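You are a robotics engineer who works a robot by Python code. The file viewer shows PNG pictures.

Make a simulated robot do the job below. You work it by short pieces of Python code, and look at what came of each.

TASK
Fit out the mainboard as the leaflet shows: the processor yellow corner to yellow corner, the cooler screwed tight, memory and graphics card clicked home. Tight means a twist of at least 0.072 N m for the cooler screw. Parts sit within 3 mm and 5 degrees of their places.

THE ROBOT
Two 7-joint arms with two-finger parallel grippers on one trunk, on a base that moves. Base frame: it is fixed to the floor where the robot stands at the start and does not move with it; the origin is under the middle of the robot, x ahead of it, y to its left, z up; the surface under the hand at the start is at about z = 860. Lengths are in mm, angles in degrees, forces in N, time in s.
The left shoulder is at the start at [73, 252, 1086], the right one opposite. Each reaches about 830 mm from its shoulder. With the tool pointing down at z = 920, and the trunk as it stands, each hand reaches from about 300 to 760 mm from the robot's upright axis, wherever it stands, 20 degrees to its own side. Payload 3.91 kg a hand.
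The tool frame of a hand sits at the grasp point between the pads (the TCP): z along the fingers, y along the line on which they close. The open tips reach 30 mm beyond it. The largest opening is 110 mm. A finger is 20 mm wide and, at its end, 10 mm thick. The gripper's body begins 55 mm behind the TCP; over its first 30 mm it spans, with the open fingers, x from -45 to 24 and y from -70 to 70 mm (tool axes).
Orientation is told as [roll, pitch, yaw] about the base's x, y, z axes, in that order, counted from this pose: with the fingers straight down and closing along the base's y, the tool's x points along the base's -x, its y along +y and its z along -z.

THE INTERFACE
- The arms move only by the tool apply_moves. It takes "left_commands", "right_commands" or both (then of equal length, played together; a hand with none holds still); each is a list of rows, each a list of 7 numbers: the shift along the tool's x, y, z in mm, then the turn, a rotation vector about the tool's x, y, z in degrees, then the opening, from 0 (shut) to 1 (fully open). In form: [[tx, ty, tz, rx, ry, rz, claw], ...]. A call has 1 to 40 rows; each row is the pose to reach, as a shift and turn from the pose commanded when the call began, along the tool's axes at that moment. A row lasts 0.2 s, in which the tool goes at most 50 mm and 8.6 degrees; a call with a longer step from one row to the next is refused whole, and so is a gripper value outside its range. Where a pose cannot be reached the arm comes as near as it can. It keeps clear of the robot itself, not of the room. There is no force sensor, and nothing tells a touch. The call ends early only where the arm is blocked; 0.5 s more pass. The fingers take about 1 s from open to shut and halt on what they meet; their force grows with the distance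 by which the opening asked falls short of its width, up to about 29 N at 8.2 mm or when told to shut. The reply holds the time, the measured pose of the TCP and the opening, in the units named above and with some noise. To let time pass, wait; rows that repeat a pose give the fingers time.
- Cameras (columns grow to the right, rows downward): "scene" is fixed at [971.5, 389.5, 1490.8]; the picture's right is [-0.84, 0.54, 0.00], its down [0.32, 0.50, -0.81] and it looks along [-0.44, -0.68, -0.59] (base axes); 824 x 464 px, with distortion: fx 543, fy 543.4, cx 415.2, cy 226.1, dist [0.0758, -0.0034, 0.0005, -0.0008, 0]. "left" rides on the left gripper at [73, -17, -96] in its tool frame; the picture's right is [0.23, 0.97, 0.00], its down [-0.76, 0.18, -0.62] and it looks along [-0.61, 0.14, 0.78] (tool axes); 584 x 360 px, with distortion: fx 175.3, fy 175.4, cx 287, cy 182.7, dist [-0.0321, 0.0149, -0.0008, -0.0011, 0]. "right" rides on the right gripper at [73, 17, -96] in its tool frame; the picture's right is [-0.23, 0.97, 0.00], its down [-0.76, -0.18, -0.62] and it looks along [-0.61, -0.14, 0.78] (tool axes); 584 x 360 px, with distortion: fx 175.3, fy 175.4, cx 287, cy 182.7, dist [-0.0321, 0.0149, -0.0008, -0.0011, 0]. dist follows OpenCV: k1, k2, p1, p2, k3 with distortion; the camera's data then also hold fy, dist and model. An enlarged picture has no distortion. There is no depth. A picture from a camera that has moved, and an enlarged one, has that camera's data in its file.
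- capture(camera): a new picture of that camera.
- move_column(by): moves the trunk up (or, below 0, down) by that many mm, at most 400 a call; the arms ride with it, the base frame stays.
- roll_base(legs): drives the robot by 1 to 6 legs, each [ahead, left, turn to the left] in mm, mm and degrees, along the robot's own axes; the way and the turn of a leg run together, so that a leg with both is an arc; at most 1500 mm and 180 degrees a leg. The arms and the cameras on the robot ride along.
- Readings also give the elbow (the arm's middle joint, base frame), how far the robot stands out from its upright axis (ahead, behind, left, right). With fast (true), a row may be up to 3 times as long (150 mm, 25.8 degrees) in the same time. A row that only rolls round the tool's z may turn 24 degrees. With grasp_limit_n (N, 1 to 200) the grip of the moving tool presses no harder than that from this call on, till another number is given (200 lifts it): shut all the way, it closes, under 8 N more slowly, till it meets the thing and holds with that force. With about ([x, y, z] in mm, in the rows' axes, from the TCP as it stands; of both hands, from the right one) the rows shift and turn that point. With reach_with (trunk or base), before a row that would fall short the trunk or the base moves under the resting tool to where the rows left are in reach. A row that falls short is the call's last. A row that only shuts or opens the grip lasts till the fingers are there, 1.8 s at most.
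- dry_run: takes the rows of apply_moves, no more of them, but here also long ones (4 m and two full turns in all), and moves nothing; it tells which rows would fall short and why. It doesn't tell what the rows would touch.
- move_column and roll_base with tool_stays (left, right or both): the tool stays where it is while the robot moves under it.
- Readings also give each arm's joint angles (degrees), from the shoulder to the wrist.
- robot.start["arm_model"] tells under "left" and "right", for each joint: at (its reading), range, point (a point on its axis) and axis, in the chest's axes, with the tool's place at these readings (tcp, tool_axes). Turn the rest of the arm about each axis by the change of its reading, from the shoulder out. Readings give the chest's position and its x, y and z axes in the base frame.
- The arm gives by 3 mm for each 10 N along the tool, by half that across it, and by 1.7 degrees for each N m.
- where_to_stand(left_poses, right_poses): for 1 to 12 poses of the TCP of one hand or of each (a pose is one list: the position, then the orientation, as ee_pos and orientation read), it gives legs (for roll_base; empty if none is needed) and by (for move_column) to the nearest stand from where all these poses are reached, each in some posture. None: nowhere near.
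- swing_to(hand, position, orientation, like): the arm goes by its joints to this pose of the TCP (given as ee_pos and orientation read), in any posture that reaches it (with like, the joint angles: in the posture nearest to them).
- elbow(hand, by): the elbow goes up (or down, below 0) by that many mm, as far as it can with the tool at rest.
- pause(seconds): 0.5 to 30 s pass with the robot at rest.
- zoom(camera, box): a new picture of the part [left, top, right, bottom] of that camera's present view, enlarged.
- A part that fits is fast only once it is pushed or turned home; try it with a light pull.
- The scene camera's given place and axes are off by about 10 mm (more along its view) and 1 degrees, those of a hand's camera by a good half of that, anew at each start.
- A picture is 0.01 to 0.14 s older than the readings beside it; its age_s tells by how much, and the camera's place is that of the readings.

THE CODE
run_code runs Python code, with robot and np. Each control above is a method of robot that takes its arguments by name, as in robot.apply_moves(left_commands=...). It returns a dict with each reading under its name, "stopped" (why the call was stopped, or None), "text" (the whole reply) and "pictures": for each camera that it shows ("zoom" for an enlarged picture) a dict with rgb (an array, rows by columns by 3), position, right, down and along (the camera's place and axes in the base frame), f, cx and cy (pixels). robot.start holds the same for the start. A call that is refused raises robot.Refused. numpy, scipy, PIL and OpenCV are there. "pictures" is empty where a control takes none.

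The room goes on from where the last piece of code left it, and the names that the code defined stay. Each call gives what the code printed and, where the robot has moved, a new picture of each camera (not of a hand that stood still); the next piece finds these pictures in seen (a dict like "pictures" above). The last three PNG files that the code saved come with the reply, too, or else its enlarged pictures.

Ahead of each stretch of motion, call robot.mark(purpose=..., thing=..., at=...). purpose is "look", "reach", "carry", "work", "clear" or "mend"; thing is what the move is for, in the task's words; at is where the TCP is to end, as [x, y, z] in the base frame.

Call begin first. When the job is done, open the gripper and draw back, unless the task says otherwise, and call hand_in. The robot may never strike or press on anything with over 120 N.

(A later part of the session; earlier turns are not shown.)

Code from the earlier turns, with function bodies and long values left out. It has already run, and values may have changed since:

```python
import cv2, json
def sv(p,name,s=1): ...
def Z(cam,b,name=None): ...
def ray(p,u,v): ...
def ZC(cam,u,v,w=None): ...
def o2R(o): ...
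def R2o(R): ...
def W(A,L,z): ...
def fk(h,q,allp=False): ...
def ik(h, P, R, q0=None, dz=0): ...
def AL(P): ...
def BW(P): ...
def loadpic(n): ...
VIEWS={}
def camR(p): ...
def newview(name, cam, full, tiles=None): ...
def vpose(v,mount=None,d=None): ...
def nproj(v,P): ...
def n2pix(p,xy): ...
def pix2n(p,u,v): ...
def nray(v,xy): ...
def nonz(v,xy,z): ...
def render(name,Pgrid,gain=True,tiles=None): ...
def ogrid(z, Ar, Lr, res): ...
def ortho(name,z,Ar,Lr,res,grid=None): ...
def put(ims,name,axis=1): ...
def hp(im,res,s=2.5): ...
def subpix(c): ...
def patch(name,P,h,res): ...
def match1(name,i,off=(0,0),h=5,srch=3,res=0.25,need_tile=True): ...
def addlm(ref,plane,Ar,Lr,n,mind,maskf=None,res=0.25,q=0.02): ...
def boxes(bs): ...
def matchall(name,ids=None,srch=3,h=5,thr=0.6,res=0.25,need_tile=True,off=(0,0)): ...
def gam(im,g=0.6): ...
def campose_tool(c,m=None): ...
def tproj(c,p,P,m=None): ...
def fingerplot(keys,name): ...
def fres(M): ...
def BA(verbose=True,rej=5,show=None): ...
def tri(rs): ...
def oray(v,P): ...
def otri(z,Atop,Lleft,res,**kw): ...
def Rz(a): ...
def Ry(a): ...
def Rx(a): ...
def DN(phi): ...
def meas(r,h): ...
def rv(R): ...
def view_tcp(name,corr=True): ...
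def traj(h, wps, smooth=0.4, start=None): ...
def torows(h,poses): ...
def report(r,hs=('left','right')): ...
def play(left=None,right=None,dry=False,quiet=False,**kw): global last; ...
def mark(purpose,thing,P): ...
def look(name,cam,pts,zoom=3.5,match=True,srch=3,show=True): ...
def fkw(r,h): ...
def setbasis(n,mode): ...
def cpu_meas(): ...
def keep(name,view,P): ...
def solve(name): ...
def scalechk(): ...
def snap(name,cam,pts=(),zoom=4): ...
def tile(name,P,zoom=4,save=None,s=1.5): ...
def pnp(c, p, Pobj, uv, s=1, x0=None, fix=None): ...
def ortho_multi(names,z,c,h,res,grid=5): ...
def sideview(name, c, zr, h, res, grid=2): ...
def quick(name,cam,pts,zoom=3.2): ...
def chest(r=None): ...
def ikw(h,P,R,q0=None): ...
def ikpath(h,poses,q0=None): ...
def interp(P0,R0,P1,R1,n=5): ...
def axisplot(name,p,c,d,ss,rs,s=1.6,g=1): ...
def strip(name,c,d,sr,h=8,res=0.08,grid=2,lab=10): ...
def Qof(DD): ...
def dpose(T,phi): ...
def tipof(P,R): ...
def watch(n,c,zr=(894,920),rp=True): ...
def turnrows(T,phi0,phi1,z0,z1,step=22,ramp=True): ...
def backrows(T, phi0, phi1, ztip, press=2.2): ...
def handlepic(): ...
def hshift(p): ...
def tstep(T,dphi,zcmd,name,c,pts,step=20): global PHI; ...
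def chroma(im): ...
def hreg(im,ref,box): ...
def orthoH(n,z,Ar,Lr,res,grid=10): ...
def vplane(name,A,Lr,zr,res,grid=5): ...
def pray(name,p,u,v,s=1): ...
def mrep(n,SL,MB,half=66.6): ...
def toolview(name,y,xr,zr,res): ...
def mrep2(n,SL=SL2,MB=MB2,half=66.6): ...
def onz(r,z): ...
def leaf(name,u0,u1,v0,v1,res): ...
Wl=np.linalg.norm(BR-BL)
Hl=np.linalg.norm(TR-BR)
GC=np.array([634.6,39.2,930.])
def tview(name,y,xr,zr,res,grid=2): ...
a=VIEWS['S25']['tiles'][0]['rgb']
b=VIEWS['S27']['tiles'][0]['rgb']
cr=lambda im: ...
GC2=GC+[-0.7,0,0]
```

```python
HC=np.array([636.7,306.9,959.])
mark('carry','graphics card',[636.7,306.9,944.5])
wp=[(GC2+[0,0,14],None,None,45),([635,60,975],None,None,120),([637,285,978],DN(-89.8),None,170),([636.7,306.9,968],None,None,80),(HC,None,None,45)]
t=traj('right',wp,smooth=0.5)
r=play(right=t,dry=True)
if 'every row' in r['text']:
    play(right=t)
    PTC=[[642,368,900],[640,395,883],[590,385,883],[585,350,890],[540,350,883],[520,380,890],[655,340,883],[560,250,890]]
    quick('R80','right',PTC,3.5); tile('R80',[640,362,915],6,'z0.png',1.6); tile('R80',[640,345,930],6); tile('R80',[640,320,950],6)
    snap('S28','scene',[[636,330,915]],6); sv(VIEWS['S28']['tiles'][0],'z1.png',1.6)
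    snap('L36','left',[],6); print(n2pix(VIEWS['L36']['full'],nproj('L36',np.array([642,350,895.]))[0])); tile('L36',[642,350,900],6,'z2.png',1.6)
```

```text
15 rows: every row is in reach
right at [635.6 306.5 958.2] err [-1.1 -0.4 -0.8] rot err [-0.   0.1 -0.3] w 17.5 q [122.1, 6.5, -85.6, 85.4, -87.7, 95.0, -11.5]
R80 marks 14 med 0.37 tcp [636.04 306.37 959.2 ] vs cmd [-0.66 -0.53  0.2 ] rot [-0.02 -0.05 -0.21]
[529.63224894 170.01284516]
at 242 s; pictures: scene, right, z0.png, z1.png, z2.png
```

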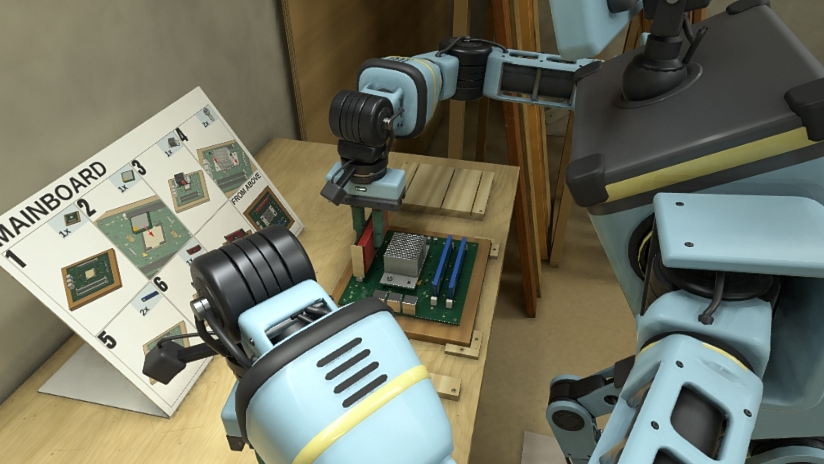

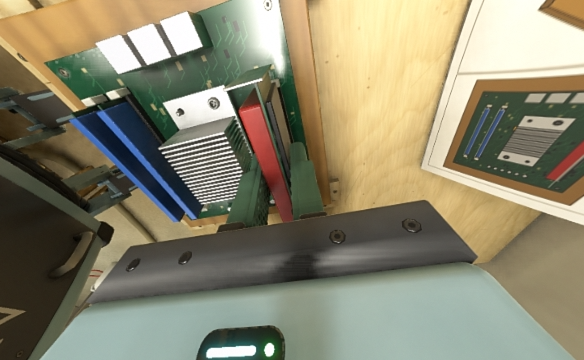

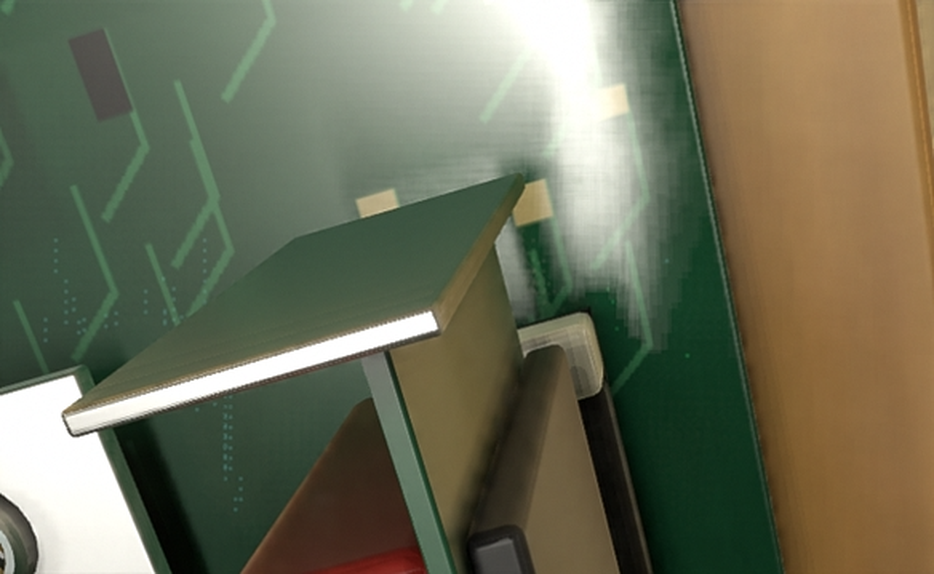

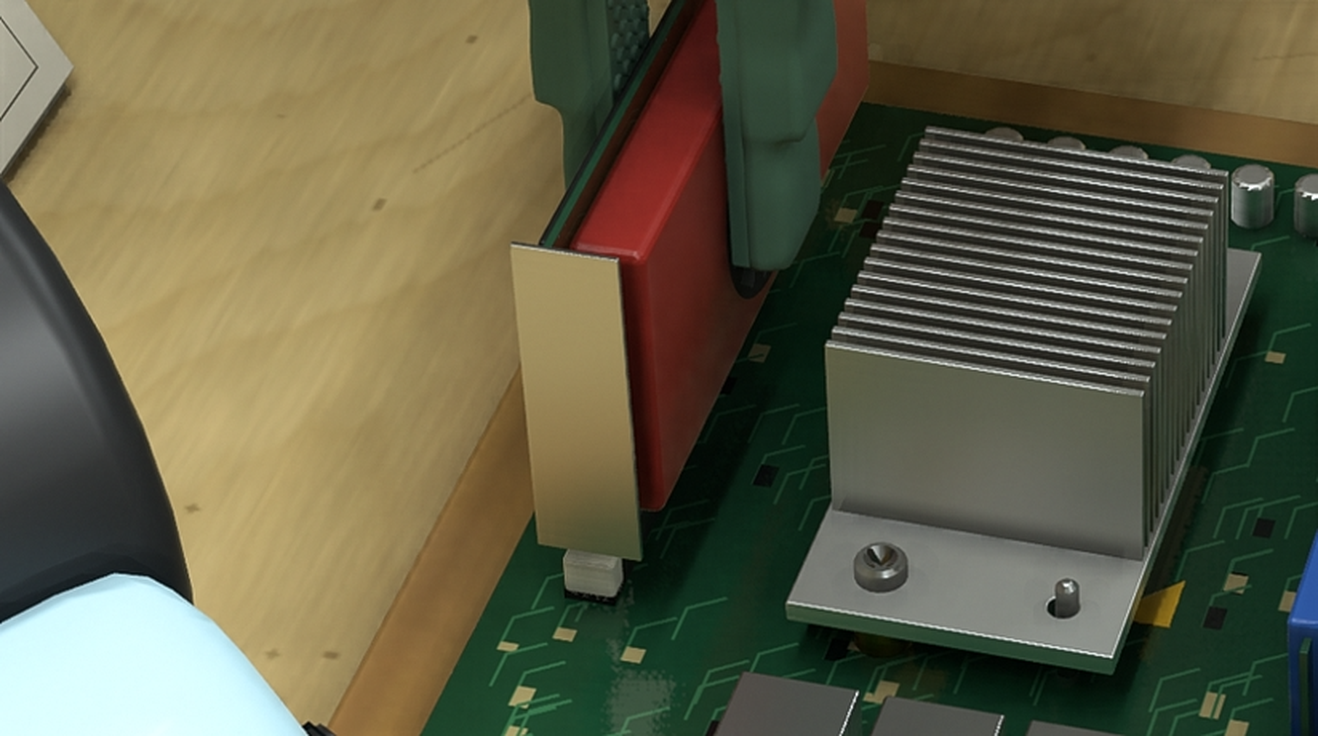

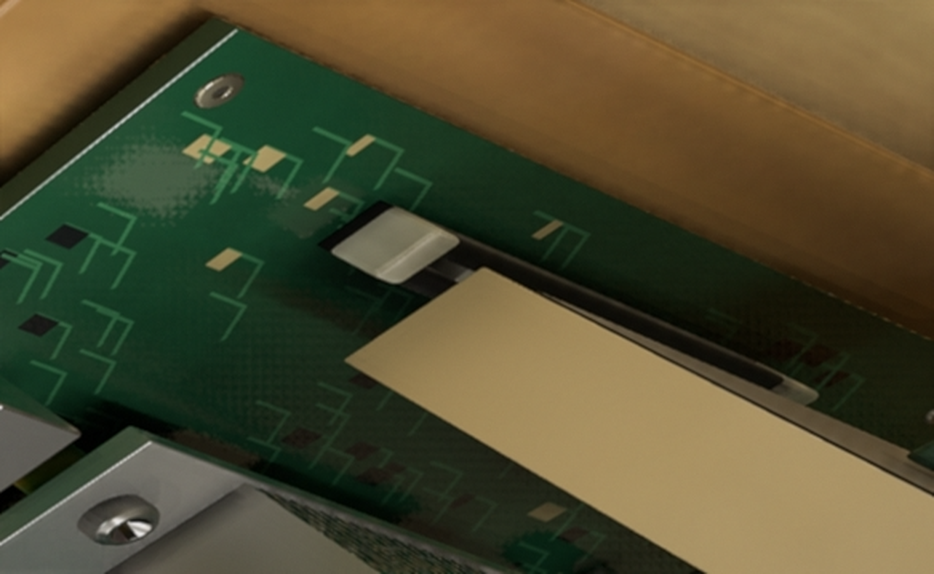

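```python
put([tview('R80',(-12,12),(5,68),z,0.05) for z in (-5.5,)]+[tview('R79',(-12,12),(5,68),-5.5,0.05)],'z0.png',0)
put([tview('R80',(-12,14),(30,72),z,0.05) for z in (52.5,)]+[ortho('R80',890.7,(628,654),(332,374),0.05,2)[:520,:840]],'z1.png',0)
put([ortho(n,890.7,(635,649),(330,360),0.05,2) for n in ('R71','R9','R23')]+[ortho(n,890.7,(635,649),(254,284),0.05,2) for n in ('R71','R24')],'z2.png',0)
```

```text
at 242 s; pictures: z0.png, z1.png, z2.png
```

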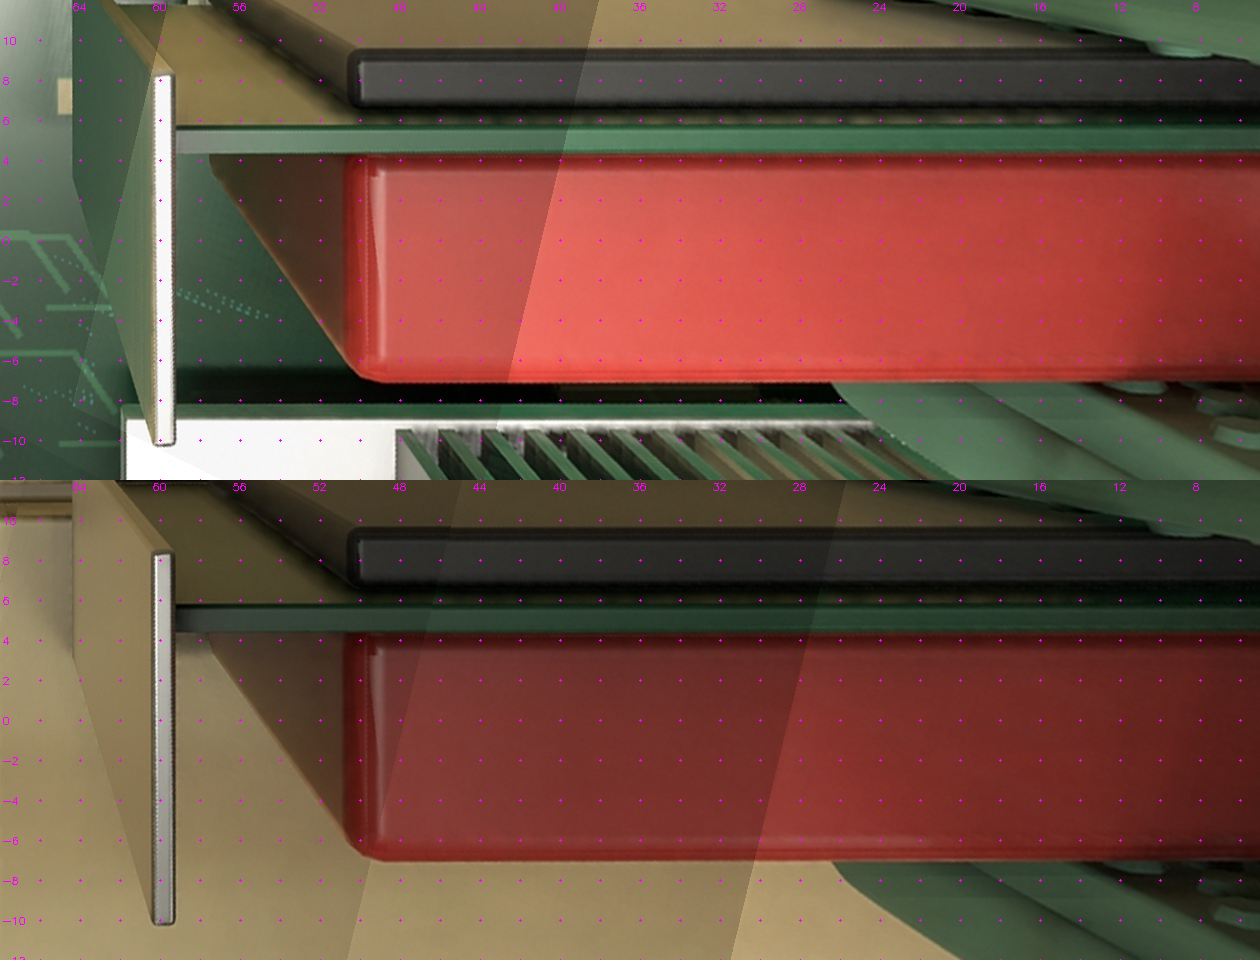

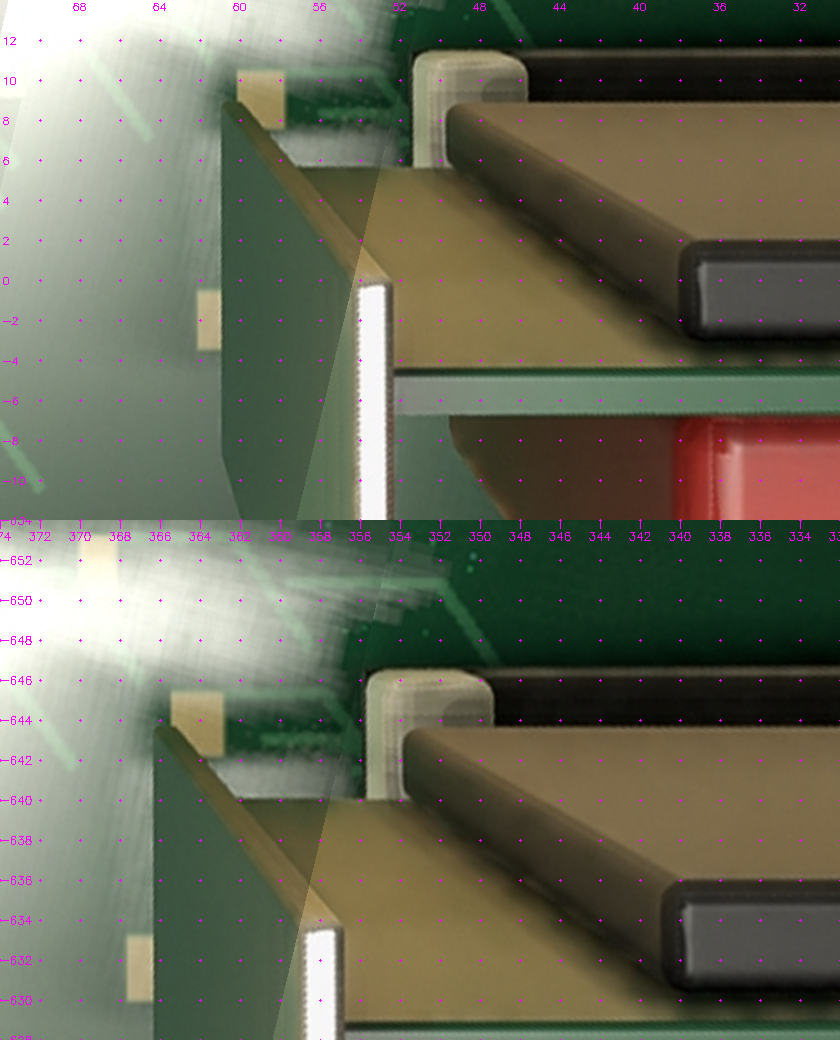

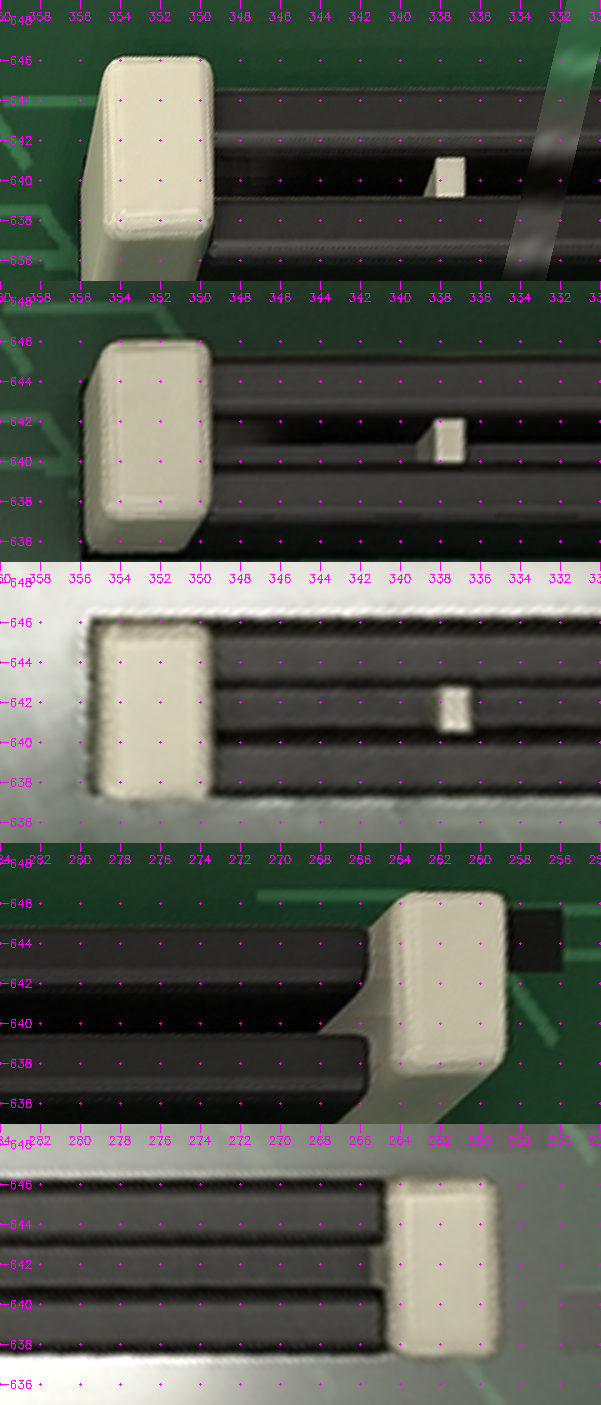

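```python
SC=np.array([641.9,306.9,889.0]); CB=np.array([-0.2,4.95,60.0])
def crep(n):
    P,R=quick(n,'right',PTC,3.5); c=P+R@CB; e1=P+R@(CB+[42,0,0]); e2=P+R@(CB-[42,0,0])
    print('centre',(c-SC).round(2),'ends A',(e1[0]-SC[0]+0.1).round(2),(e2[0]-SC[0]-0.1).round(2),'ends z',(e1[2]-SC[2]).round(2),(e2[2]-SC[2]).round(2))
    tile(n,[640,362,905],6); return c-SC
play(right=traj('right',[([637.4,307.5,957.5],DN(-89.72),None,8),([637.4,307.5,953],None,None,10)],smooth=0.4))
crep('R81')
put([ortho('R81',890.7,(628,654),(332,374),0.05,2)],'z1.png',0)
snap('S29','scene',[[636,330,915]],6); sv(VIEWS['S29']['tiles'][0],'z0.png',1.6)
```

```text
right at [638.  307.6 953.8] err [0.6 0.1 0.8] rot err [-0.    0.2   0.12] w 17.5 q [121.7, 6.1, -85.9, 84.9, -88.2, 94.5, -12.2]
R81 marks 16 med 0.51 tcp [637.59 308.24 954.03] vs cmd [0.19 0.74 1.03] rot [ 0.05 -0.1   0.17]
centre [0.75 1.23 5.04] ends A 0.51 0.98 ends z 5.07 5.01
at 243 s; pictures: scene, right, z1.png, z0.png
```

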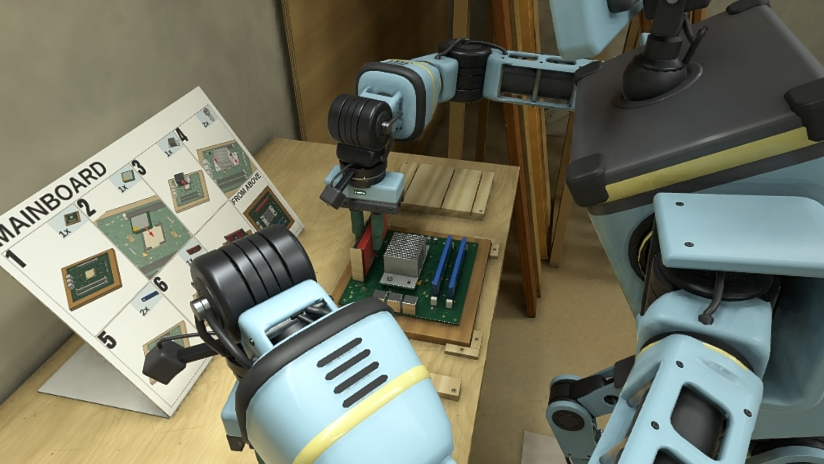

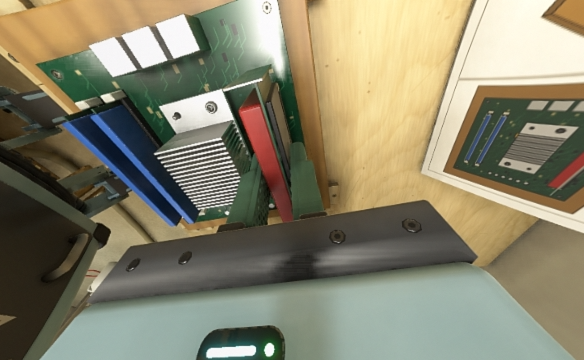

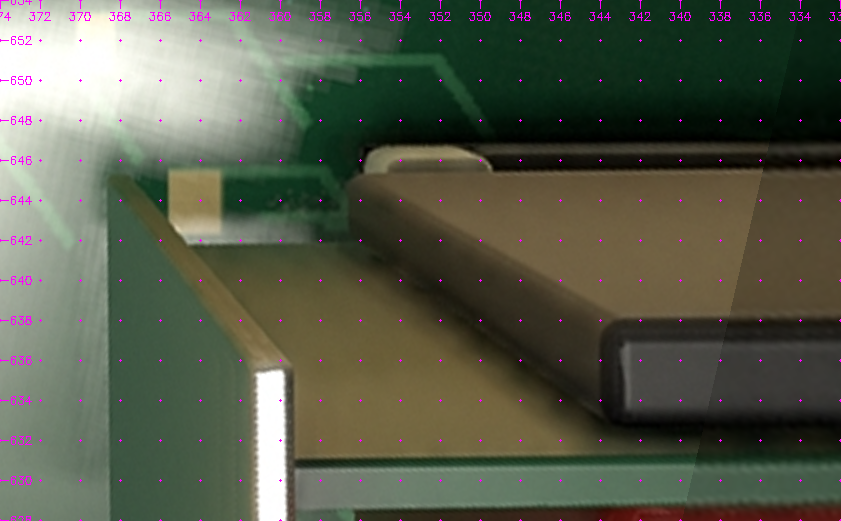

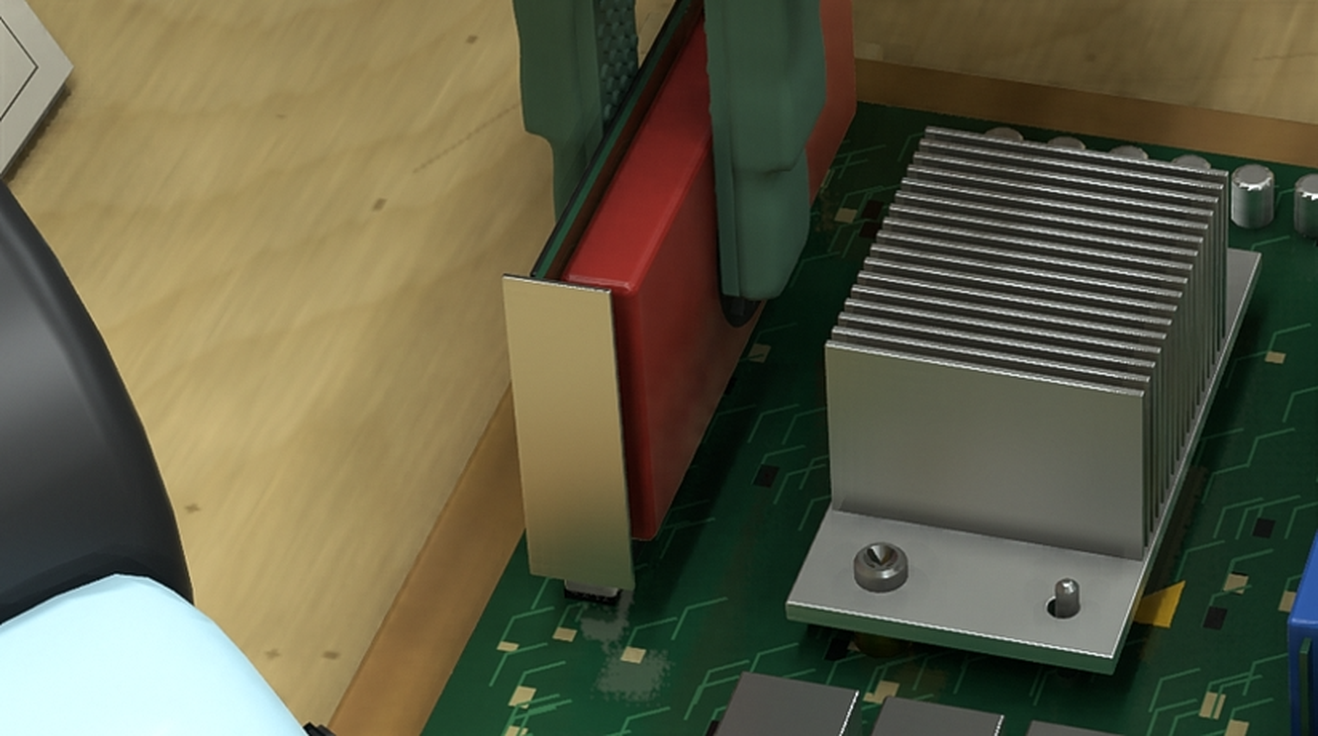

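```python
play(right=traj('right',[([637.15,306.7,952.7],DN(-89.85),None,5),([637.15,306.7,949.5],None,None,8)],smooth=0.4))
crep('R82')
put([ortho('R82',890.7,(628,654),(332,374),0.05,2)],'z1.png',0)
snap('S30','scene',[[636,330,915]],6); sv(VIEWS['S30']['tiles'][0],'z0.png',1.6)
```

```text
right at [637.6 307.1 948.9] err [ 0.4  0.4 -0.6] rot err [0.1  0.3  0.15] w 17.5 q [121.2, 6.4, -86.1, 85.1, -88.3, 94.2, -12.2]
R82 marks 17 med 0.58 tcp [637.2  306.76 948.98] vs cmd [ 0.05  0.06 -0.52] rot [0.03 0.14 0.22]
centre [ 0.11 -0.27 -0.03] ends A -0.07 0.28 ends z -0.01 -0.06
at 244 s; pictures: scene, right, z1.png, z0.png
```

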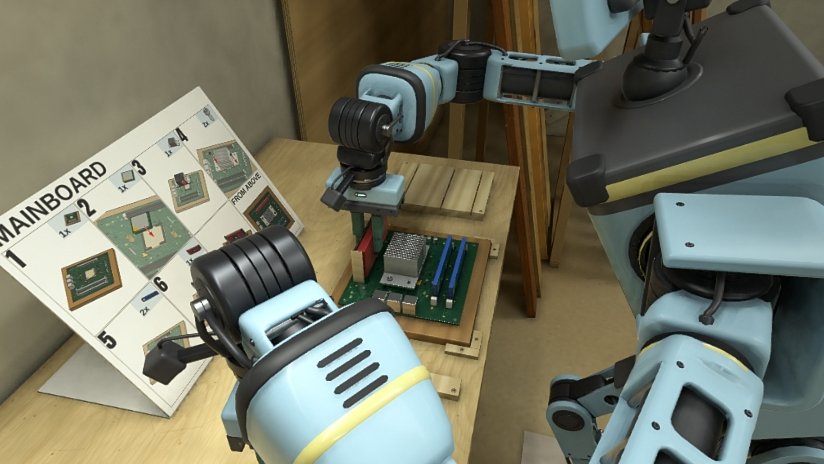

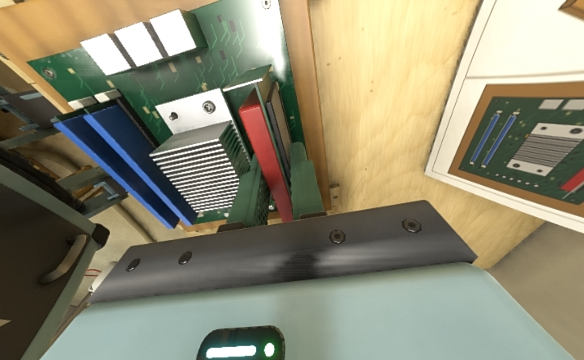

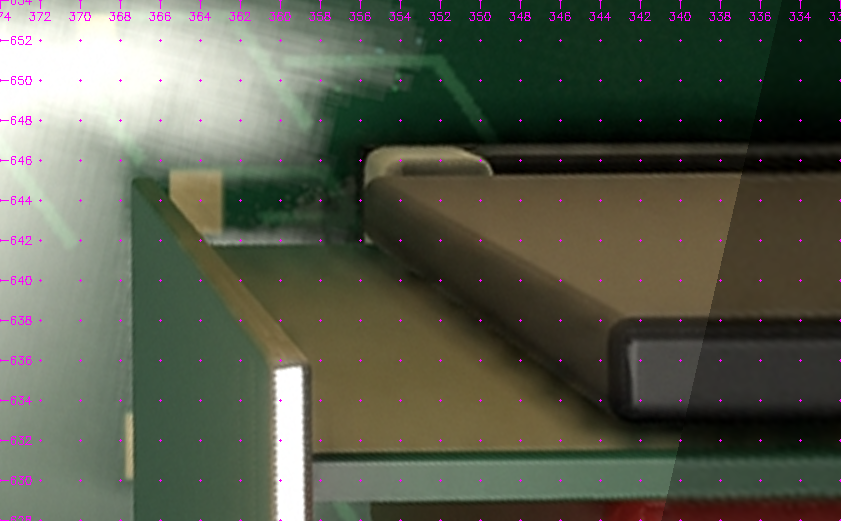

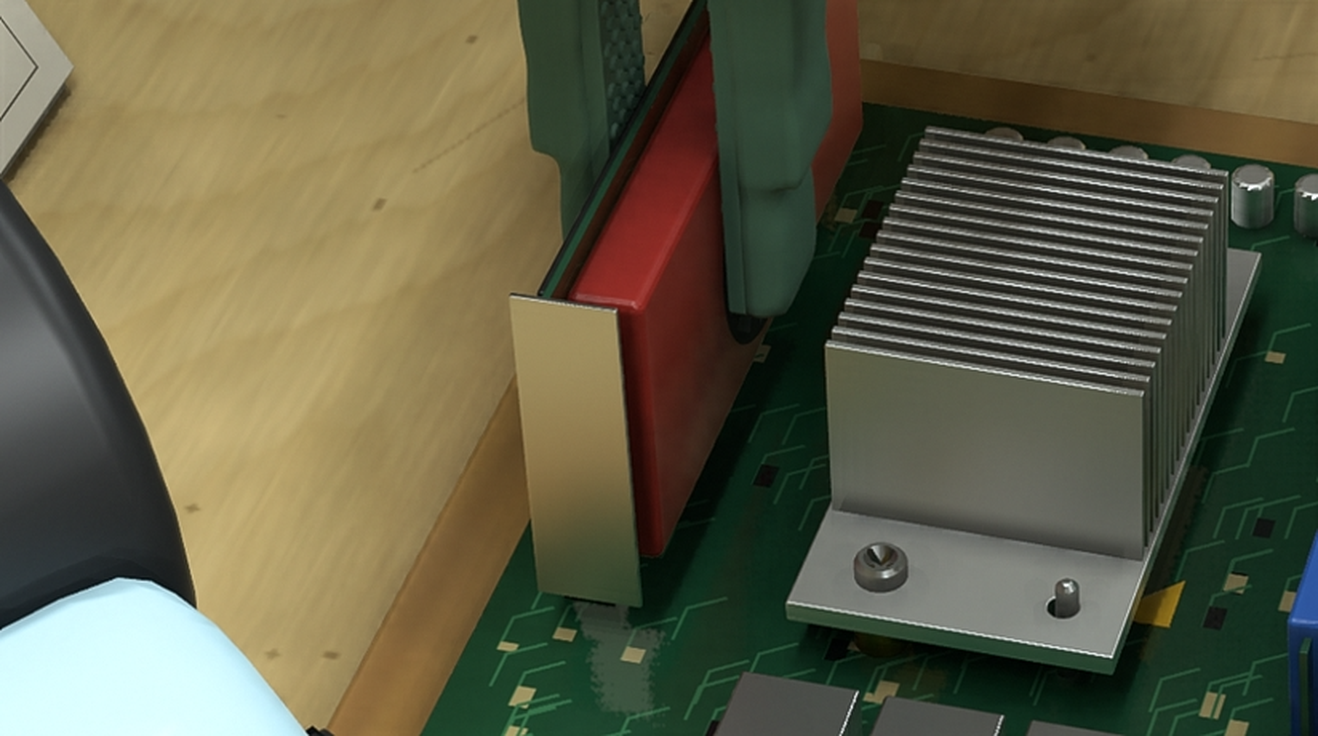

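```python
mark('work','graphics card',[637.15,306.9,944])
play(right=traj('right',[([637.15,306.85,942],None,None,7)],smooth=0.4))
crep('R83')
put([ortho('R83',890.7,(628,654),(332,374),0.05,2)],'z1.png',0)
snap('S31','scene',[[636,330,915]],6); sv(VIEWS['S31']['tiles'][0],'z0.png',1.6)
snap('L37','left',[],6); tile('L37',[642,350,900],6,'z2.png',1.6)
```

```text
right at [636.7 306.7 947.2] err [-0.4 -0.2  5.2] rot err [-0.    0.1   0.15] w 17.5 q [121.1, 6.3, -86.3, 85.3, -88.8, 94.1, -12.0]
R83 marks 15 med 0.7 tcp [636.69 307.33 947.58] vs cmd [-0.46  0.48  5.58] rot [-0.06 -0.2   0.25]
centre [-0.06  0.2  -1.4 ] ends A -0.25 0.14 ends z -1.44 -1.36
at 246 s; pictures: scene, z1.png, z0.png, z2.png
```

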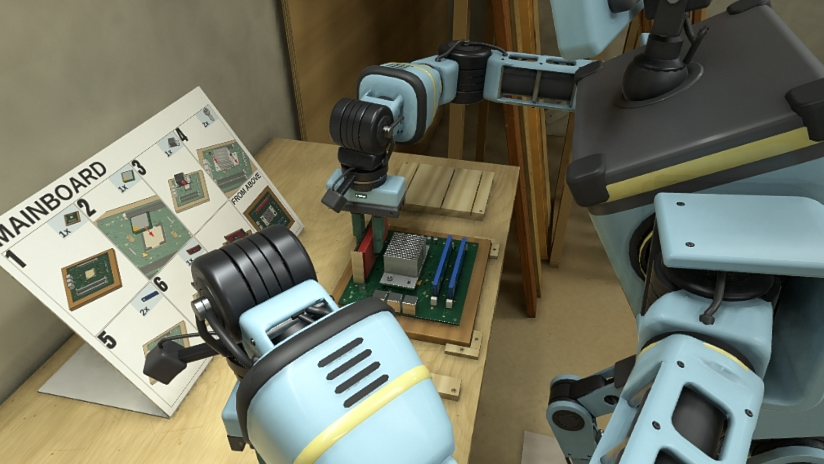

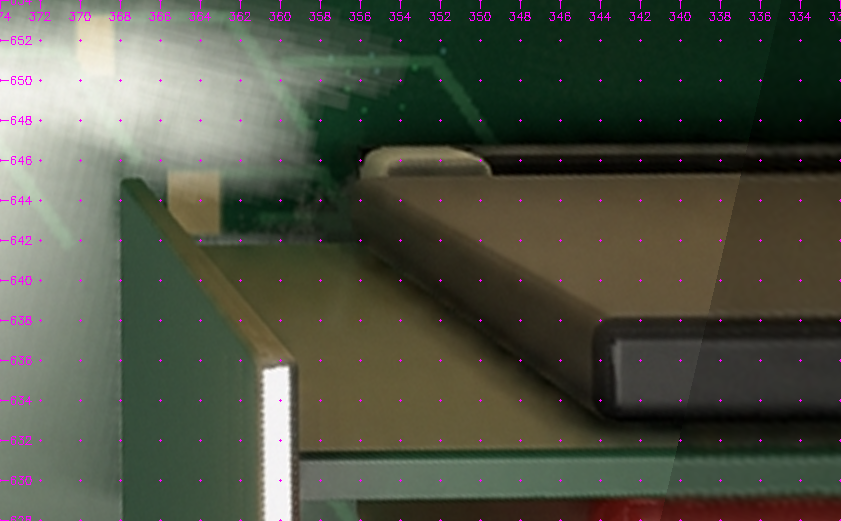

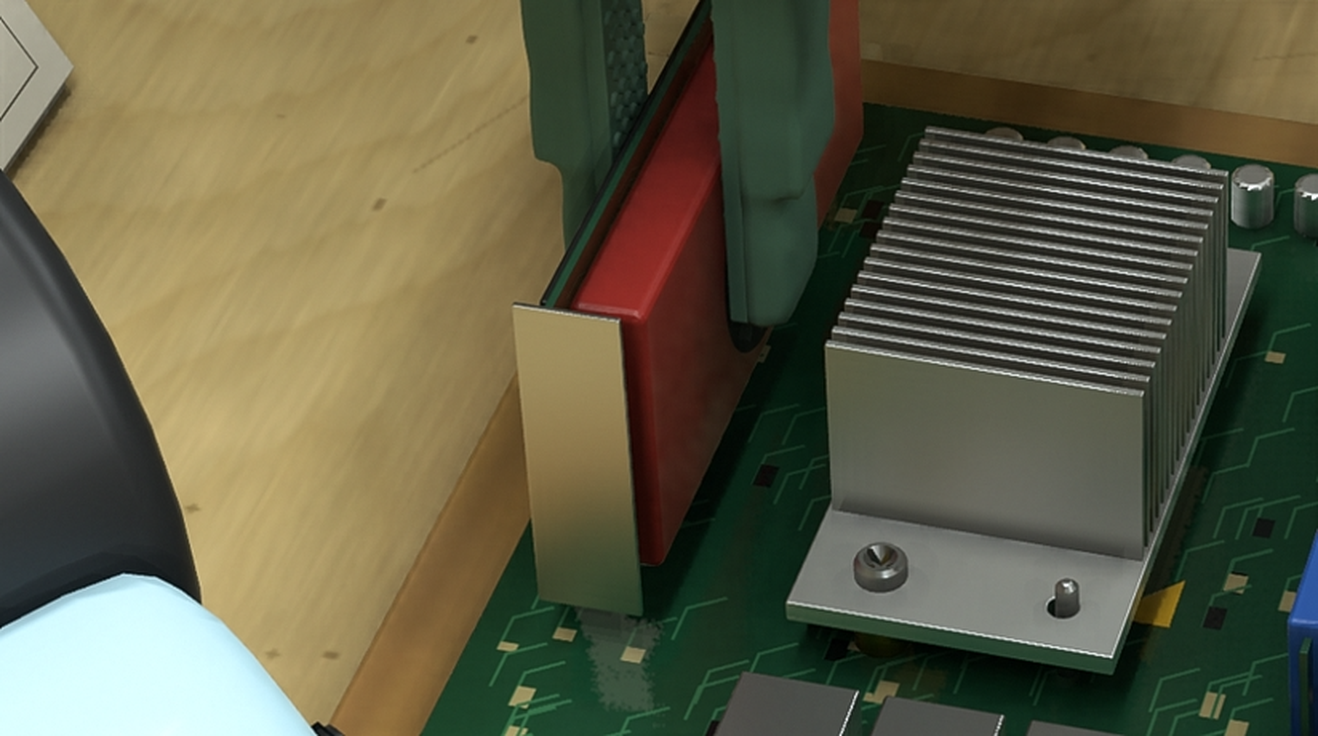

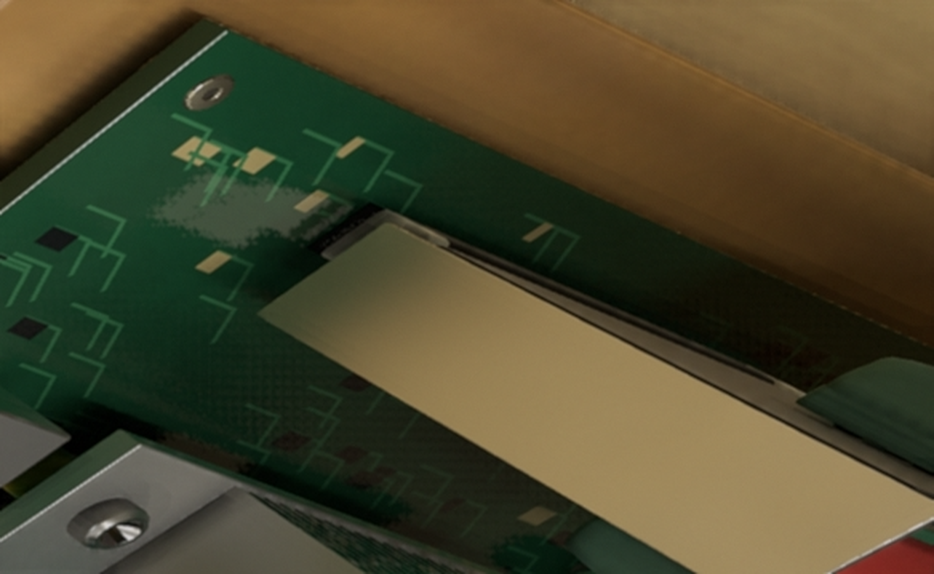

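```python
play(right=traj('right',[([637.25,306.8,937.5],DN(-90.0),None,6)],smooth=0.4))
crep('R84'); tile('R84',[640,362,945],6); tile('R84',[640,335,945],6)
put([ortho('R84',890.7,(628,654),(332,374),0.05,2)],'z1.png',0)
put([tview(n,(-12,12),(35,68),-5.5,0.05) for n in ('R84','R80')],'z2.png',0)
snap('S32','scene',[[636,330,915]],6); sv(VIEWS['S32']['tiles'][0],'z0.png',1.6)
```

```text
right at [636.8 306.8 947.2] err [-0.5 -0.   9.7] rot err [0.  0.  0.3] w 17.5 q [121.0, 6.2, -86.3, 85.1, -88.8, 94.1, -12.1]
R84 marks 15 med 0.46 tcp [636.74 307.32 947.36] vs cmd [-0.51  0.52  9.86] rot [-0.05 -0.14  0.35]
centre [-0.06  0.2  -1.62] ends A -0.22 0.1 ends z -1.66 -1.59
at 247 s; pictures: scene, z1.png, z2.png, z0.png
```

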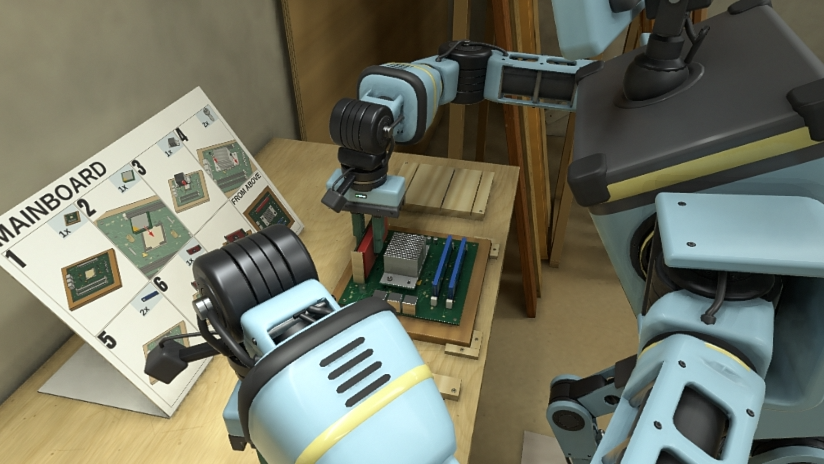

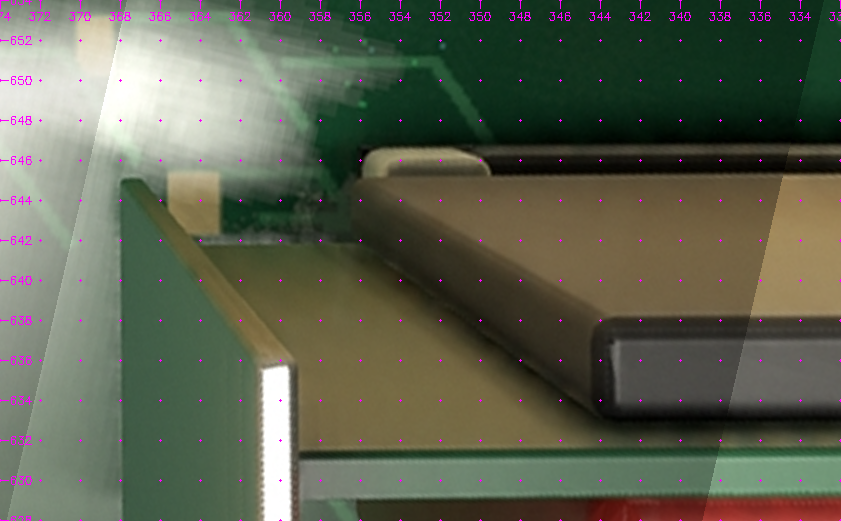

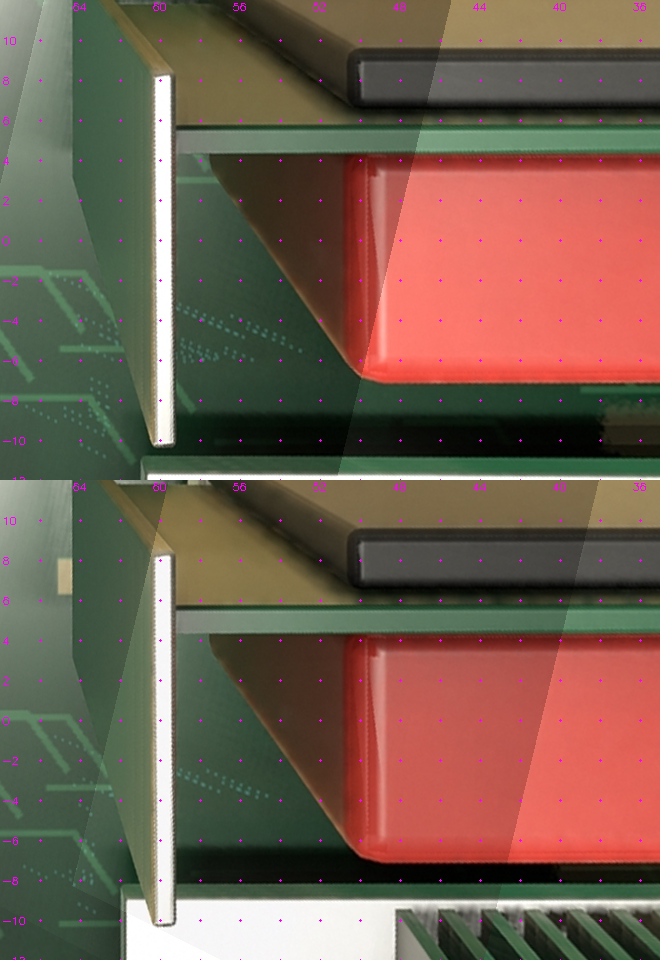

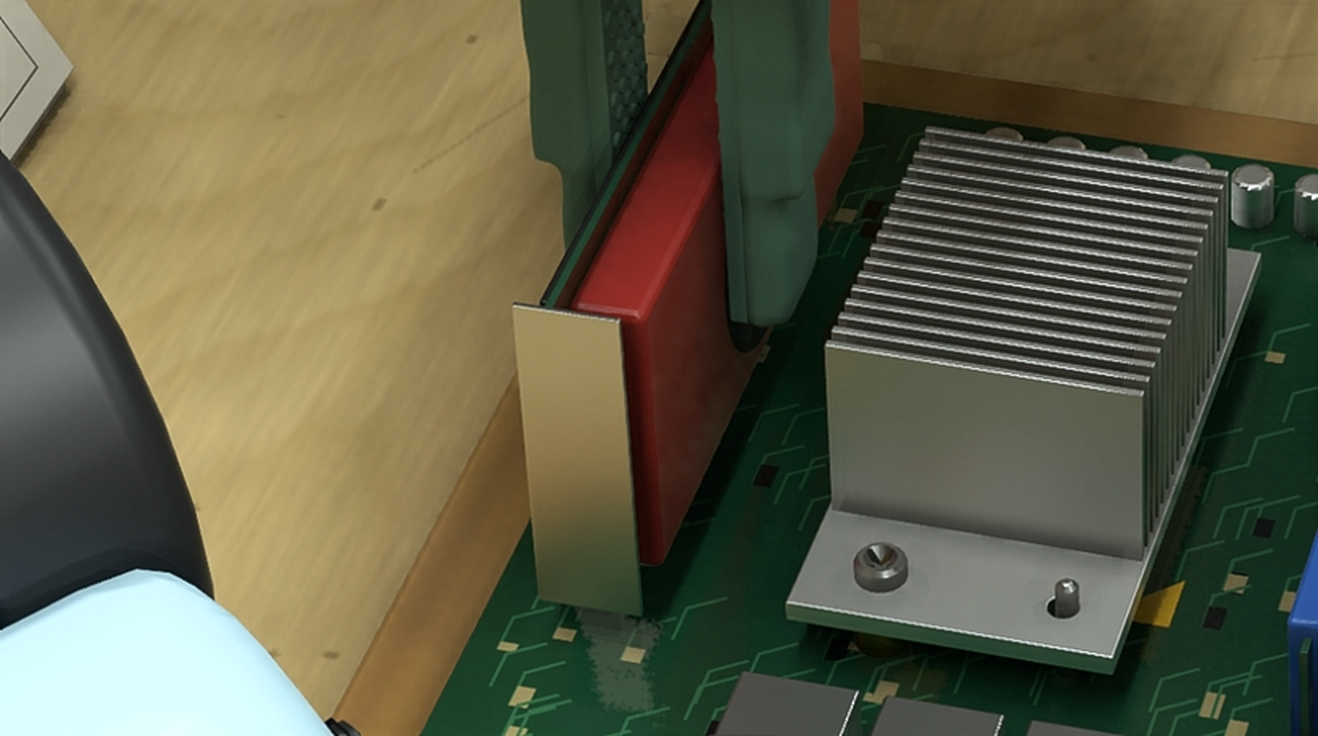

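```python
im=leaf('S0',Wl*0.51,Wl*0.745,Hl*0.10,Hl*0.36,0.07).copy(); print(im.shape)
for x in range(0,im.shape[1],100):
    for y in range(0,im.shape[0],100): cv2.drawMarker(im,(x,y),(255,0,255),0,5,1)
    cv2.putText(im,str(x),(x+2,12),0,0.4,(255,0,255),1)
for y in range(100,im.shape[0],100): cv2.putText(im,str(y),(2,y-2),0,0.4,(255,0,255),1)
put([im],'z0.png')
# groove depth in the rack
put([vplane('S27',600,(-80,140),(860,980),0.2,10)[:1]],'tmp.png')
def aplane(name,L,Ar,zr,res,grid=2):
    a=np.arange(Ar[1],Ar[0]-res/2,-res); z=np.arange(zr[1],zr[0]-res/2,-res); G=np.zeros((len(z),len(a),3)); G[...,0]=a[None]; G[...,1]=L; G[...,2]=z[:,None]
    im=render(name,G)[0].copy()
    for zz in np.arange(np.ceil(zr[0]/grid)*grid,zr[1],grid):
        y=int(round((zr[1]-zz)/res)); cv2.putText(im,'%g'%zz,(2,y+4),0,0.38,(255,0,255),1)
        for aa in np.arange(np.ceil(Ar[0]/grid)*grid,Ar[1],grid): cv2.drawMarker(im,(int(round((Ar[1]-aa)/res)),y),(255,0,255),0,3,1)
    for aa in np.arange(np.ceil(Ar[0]/grid/2)*grid*2,Ar[1],grid*2): cv2.putText(im,'%g'%aa,(int(round((Ar[1]-aa)/res))-10,10),0,0.38,(255,0,255),1)
    return im
put([aplane('S21',106.5,(545,675),(855,895),0.1,5)],'z1.png')
put([aplane('S32',367.9,(620,656),(880,960),0.08,2)],'z2.png')
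```

```text
(1126, 1401, 3)
at 247 s; pictures: z0.png, z1.png, z2.png
```

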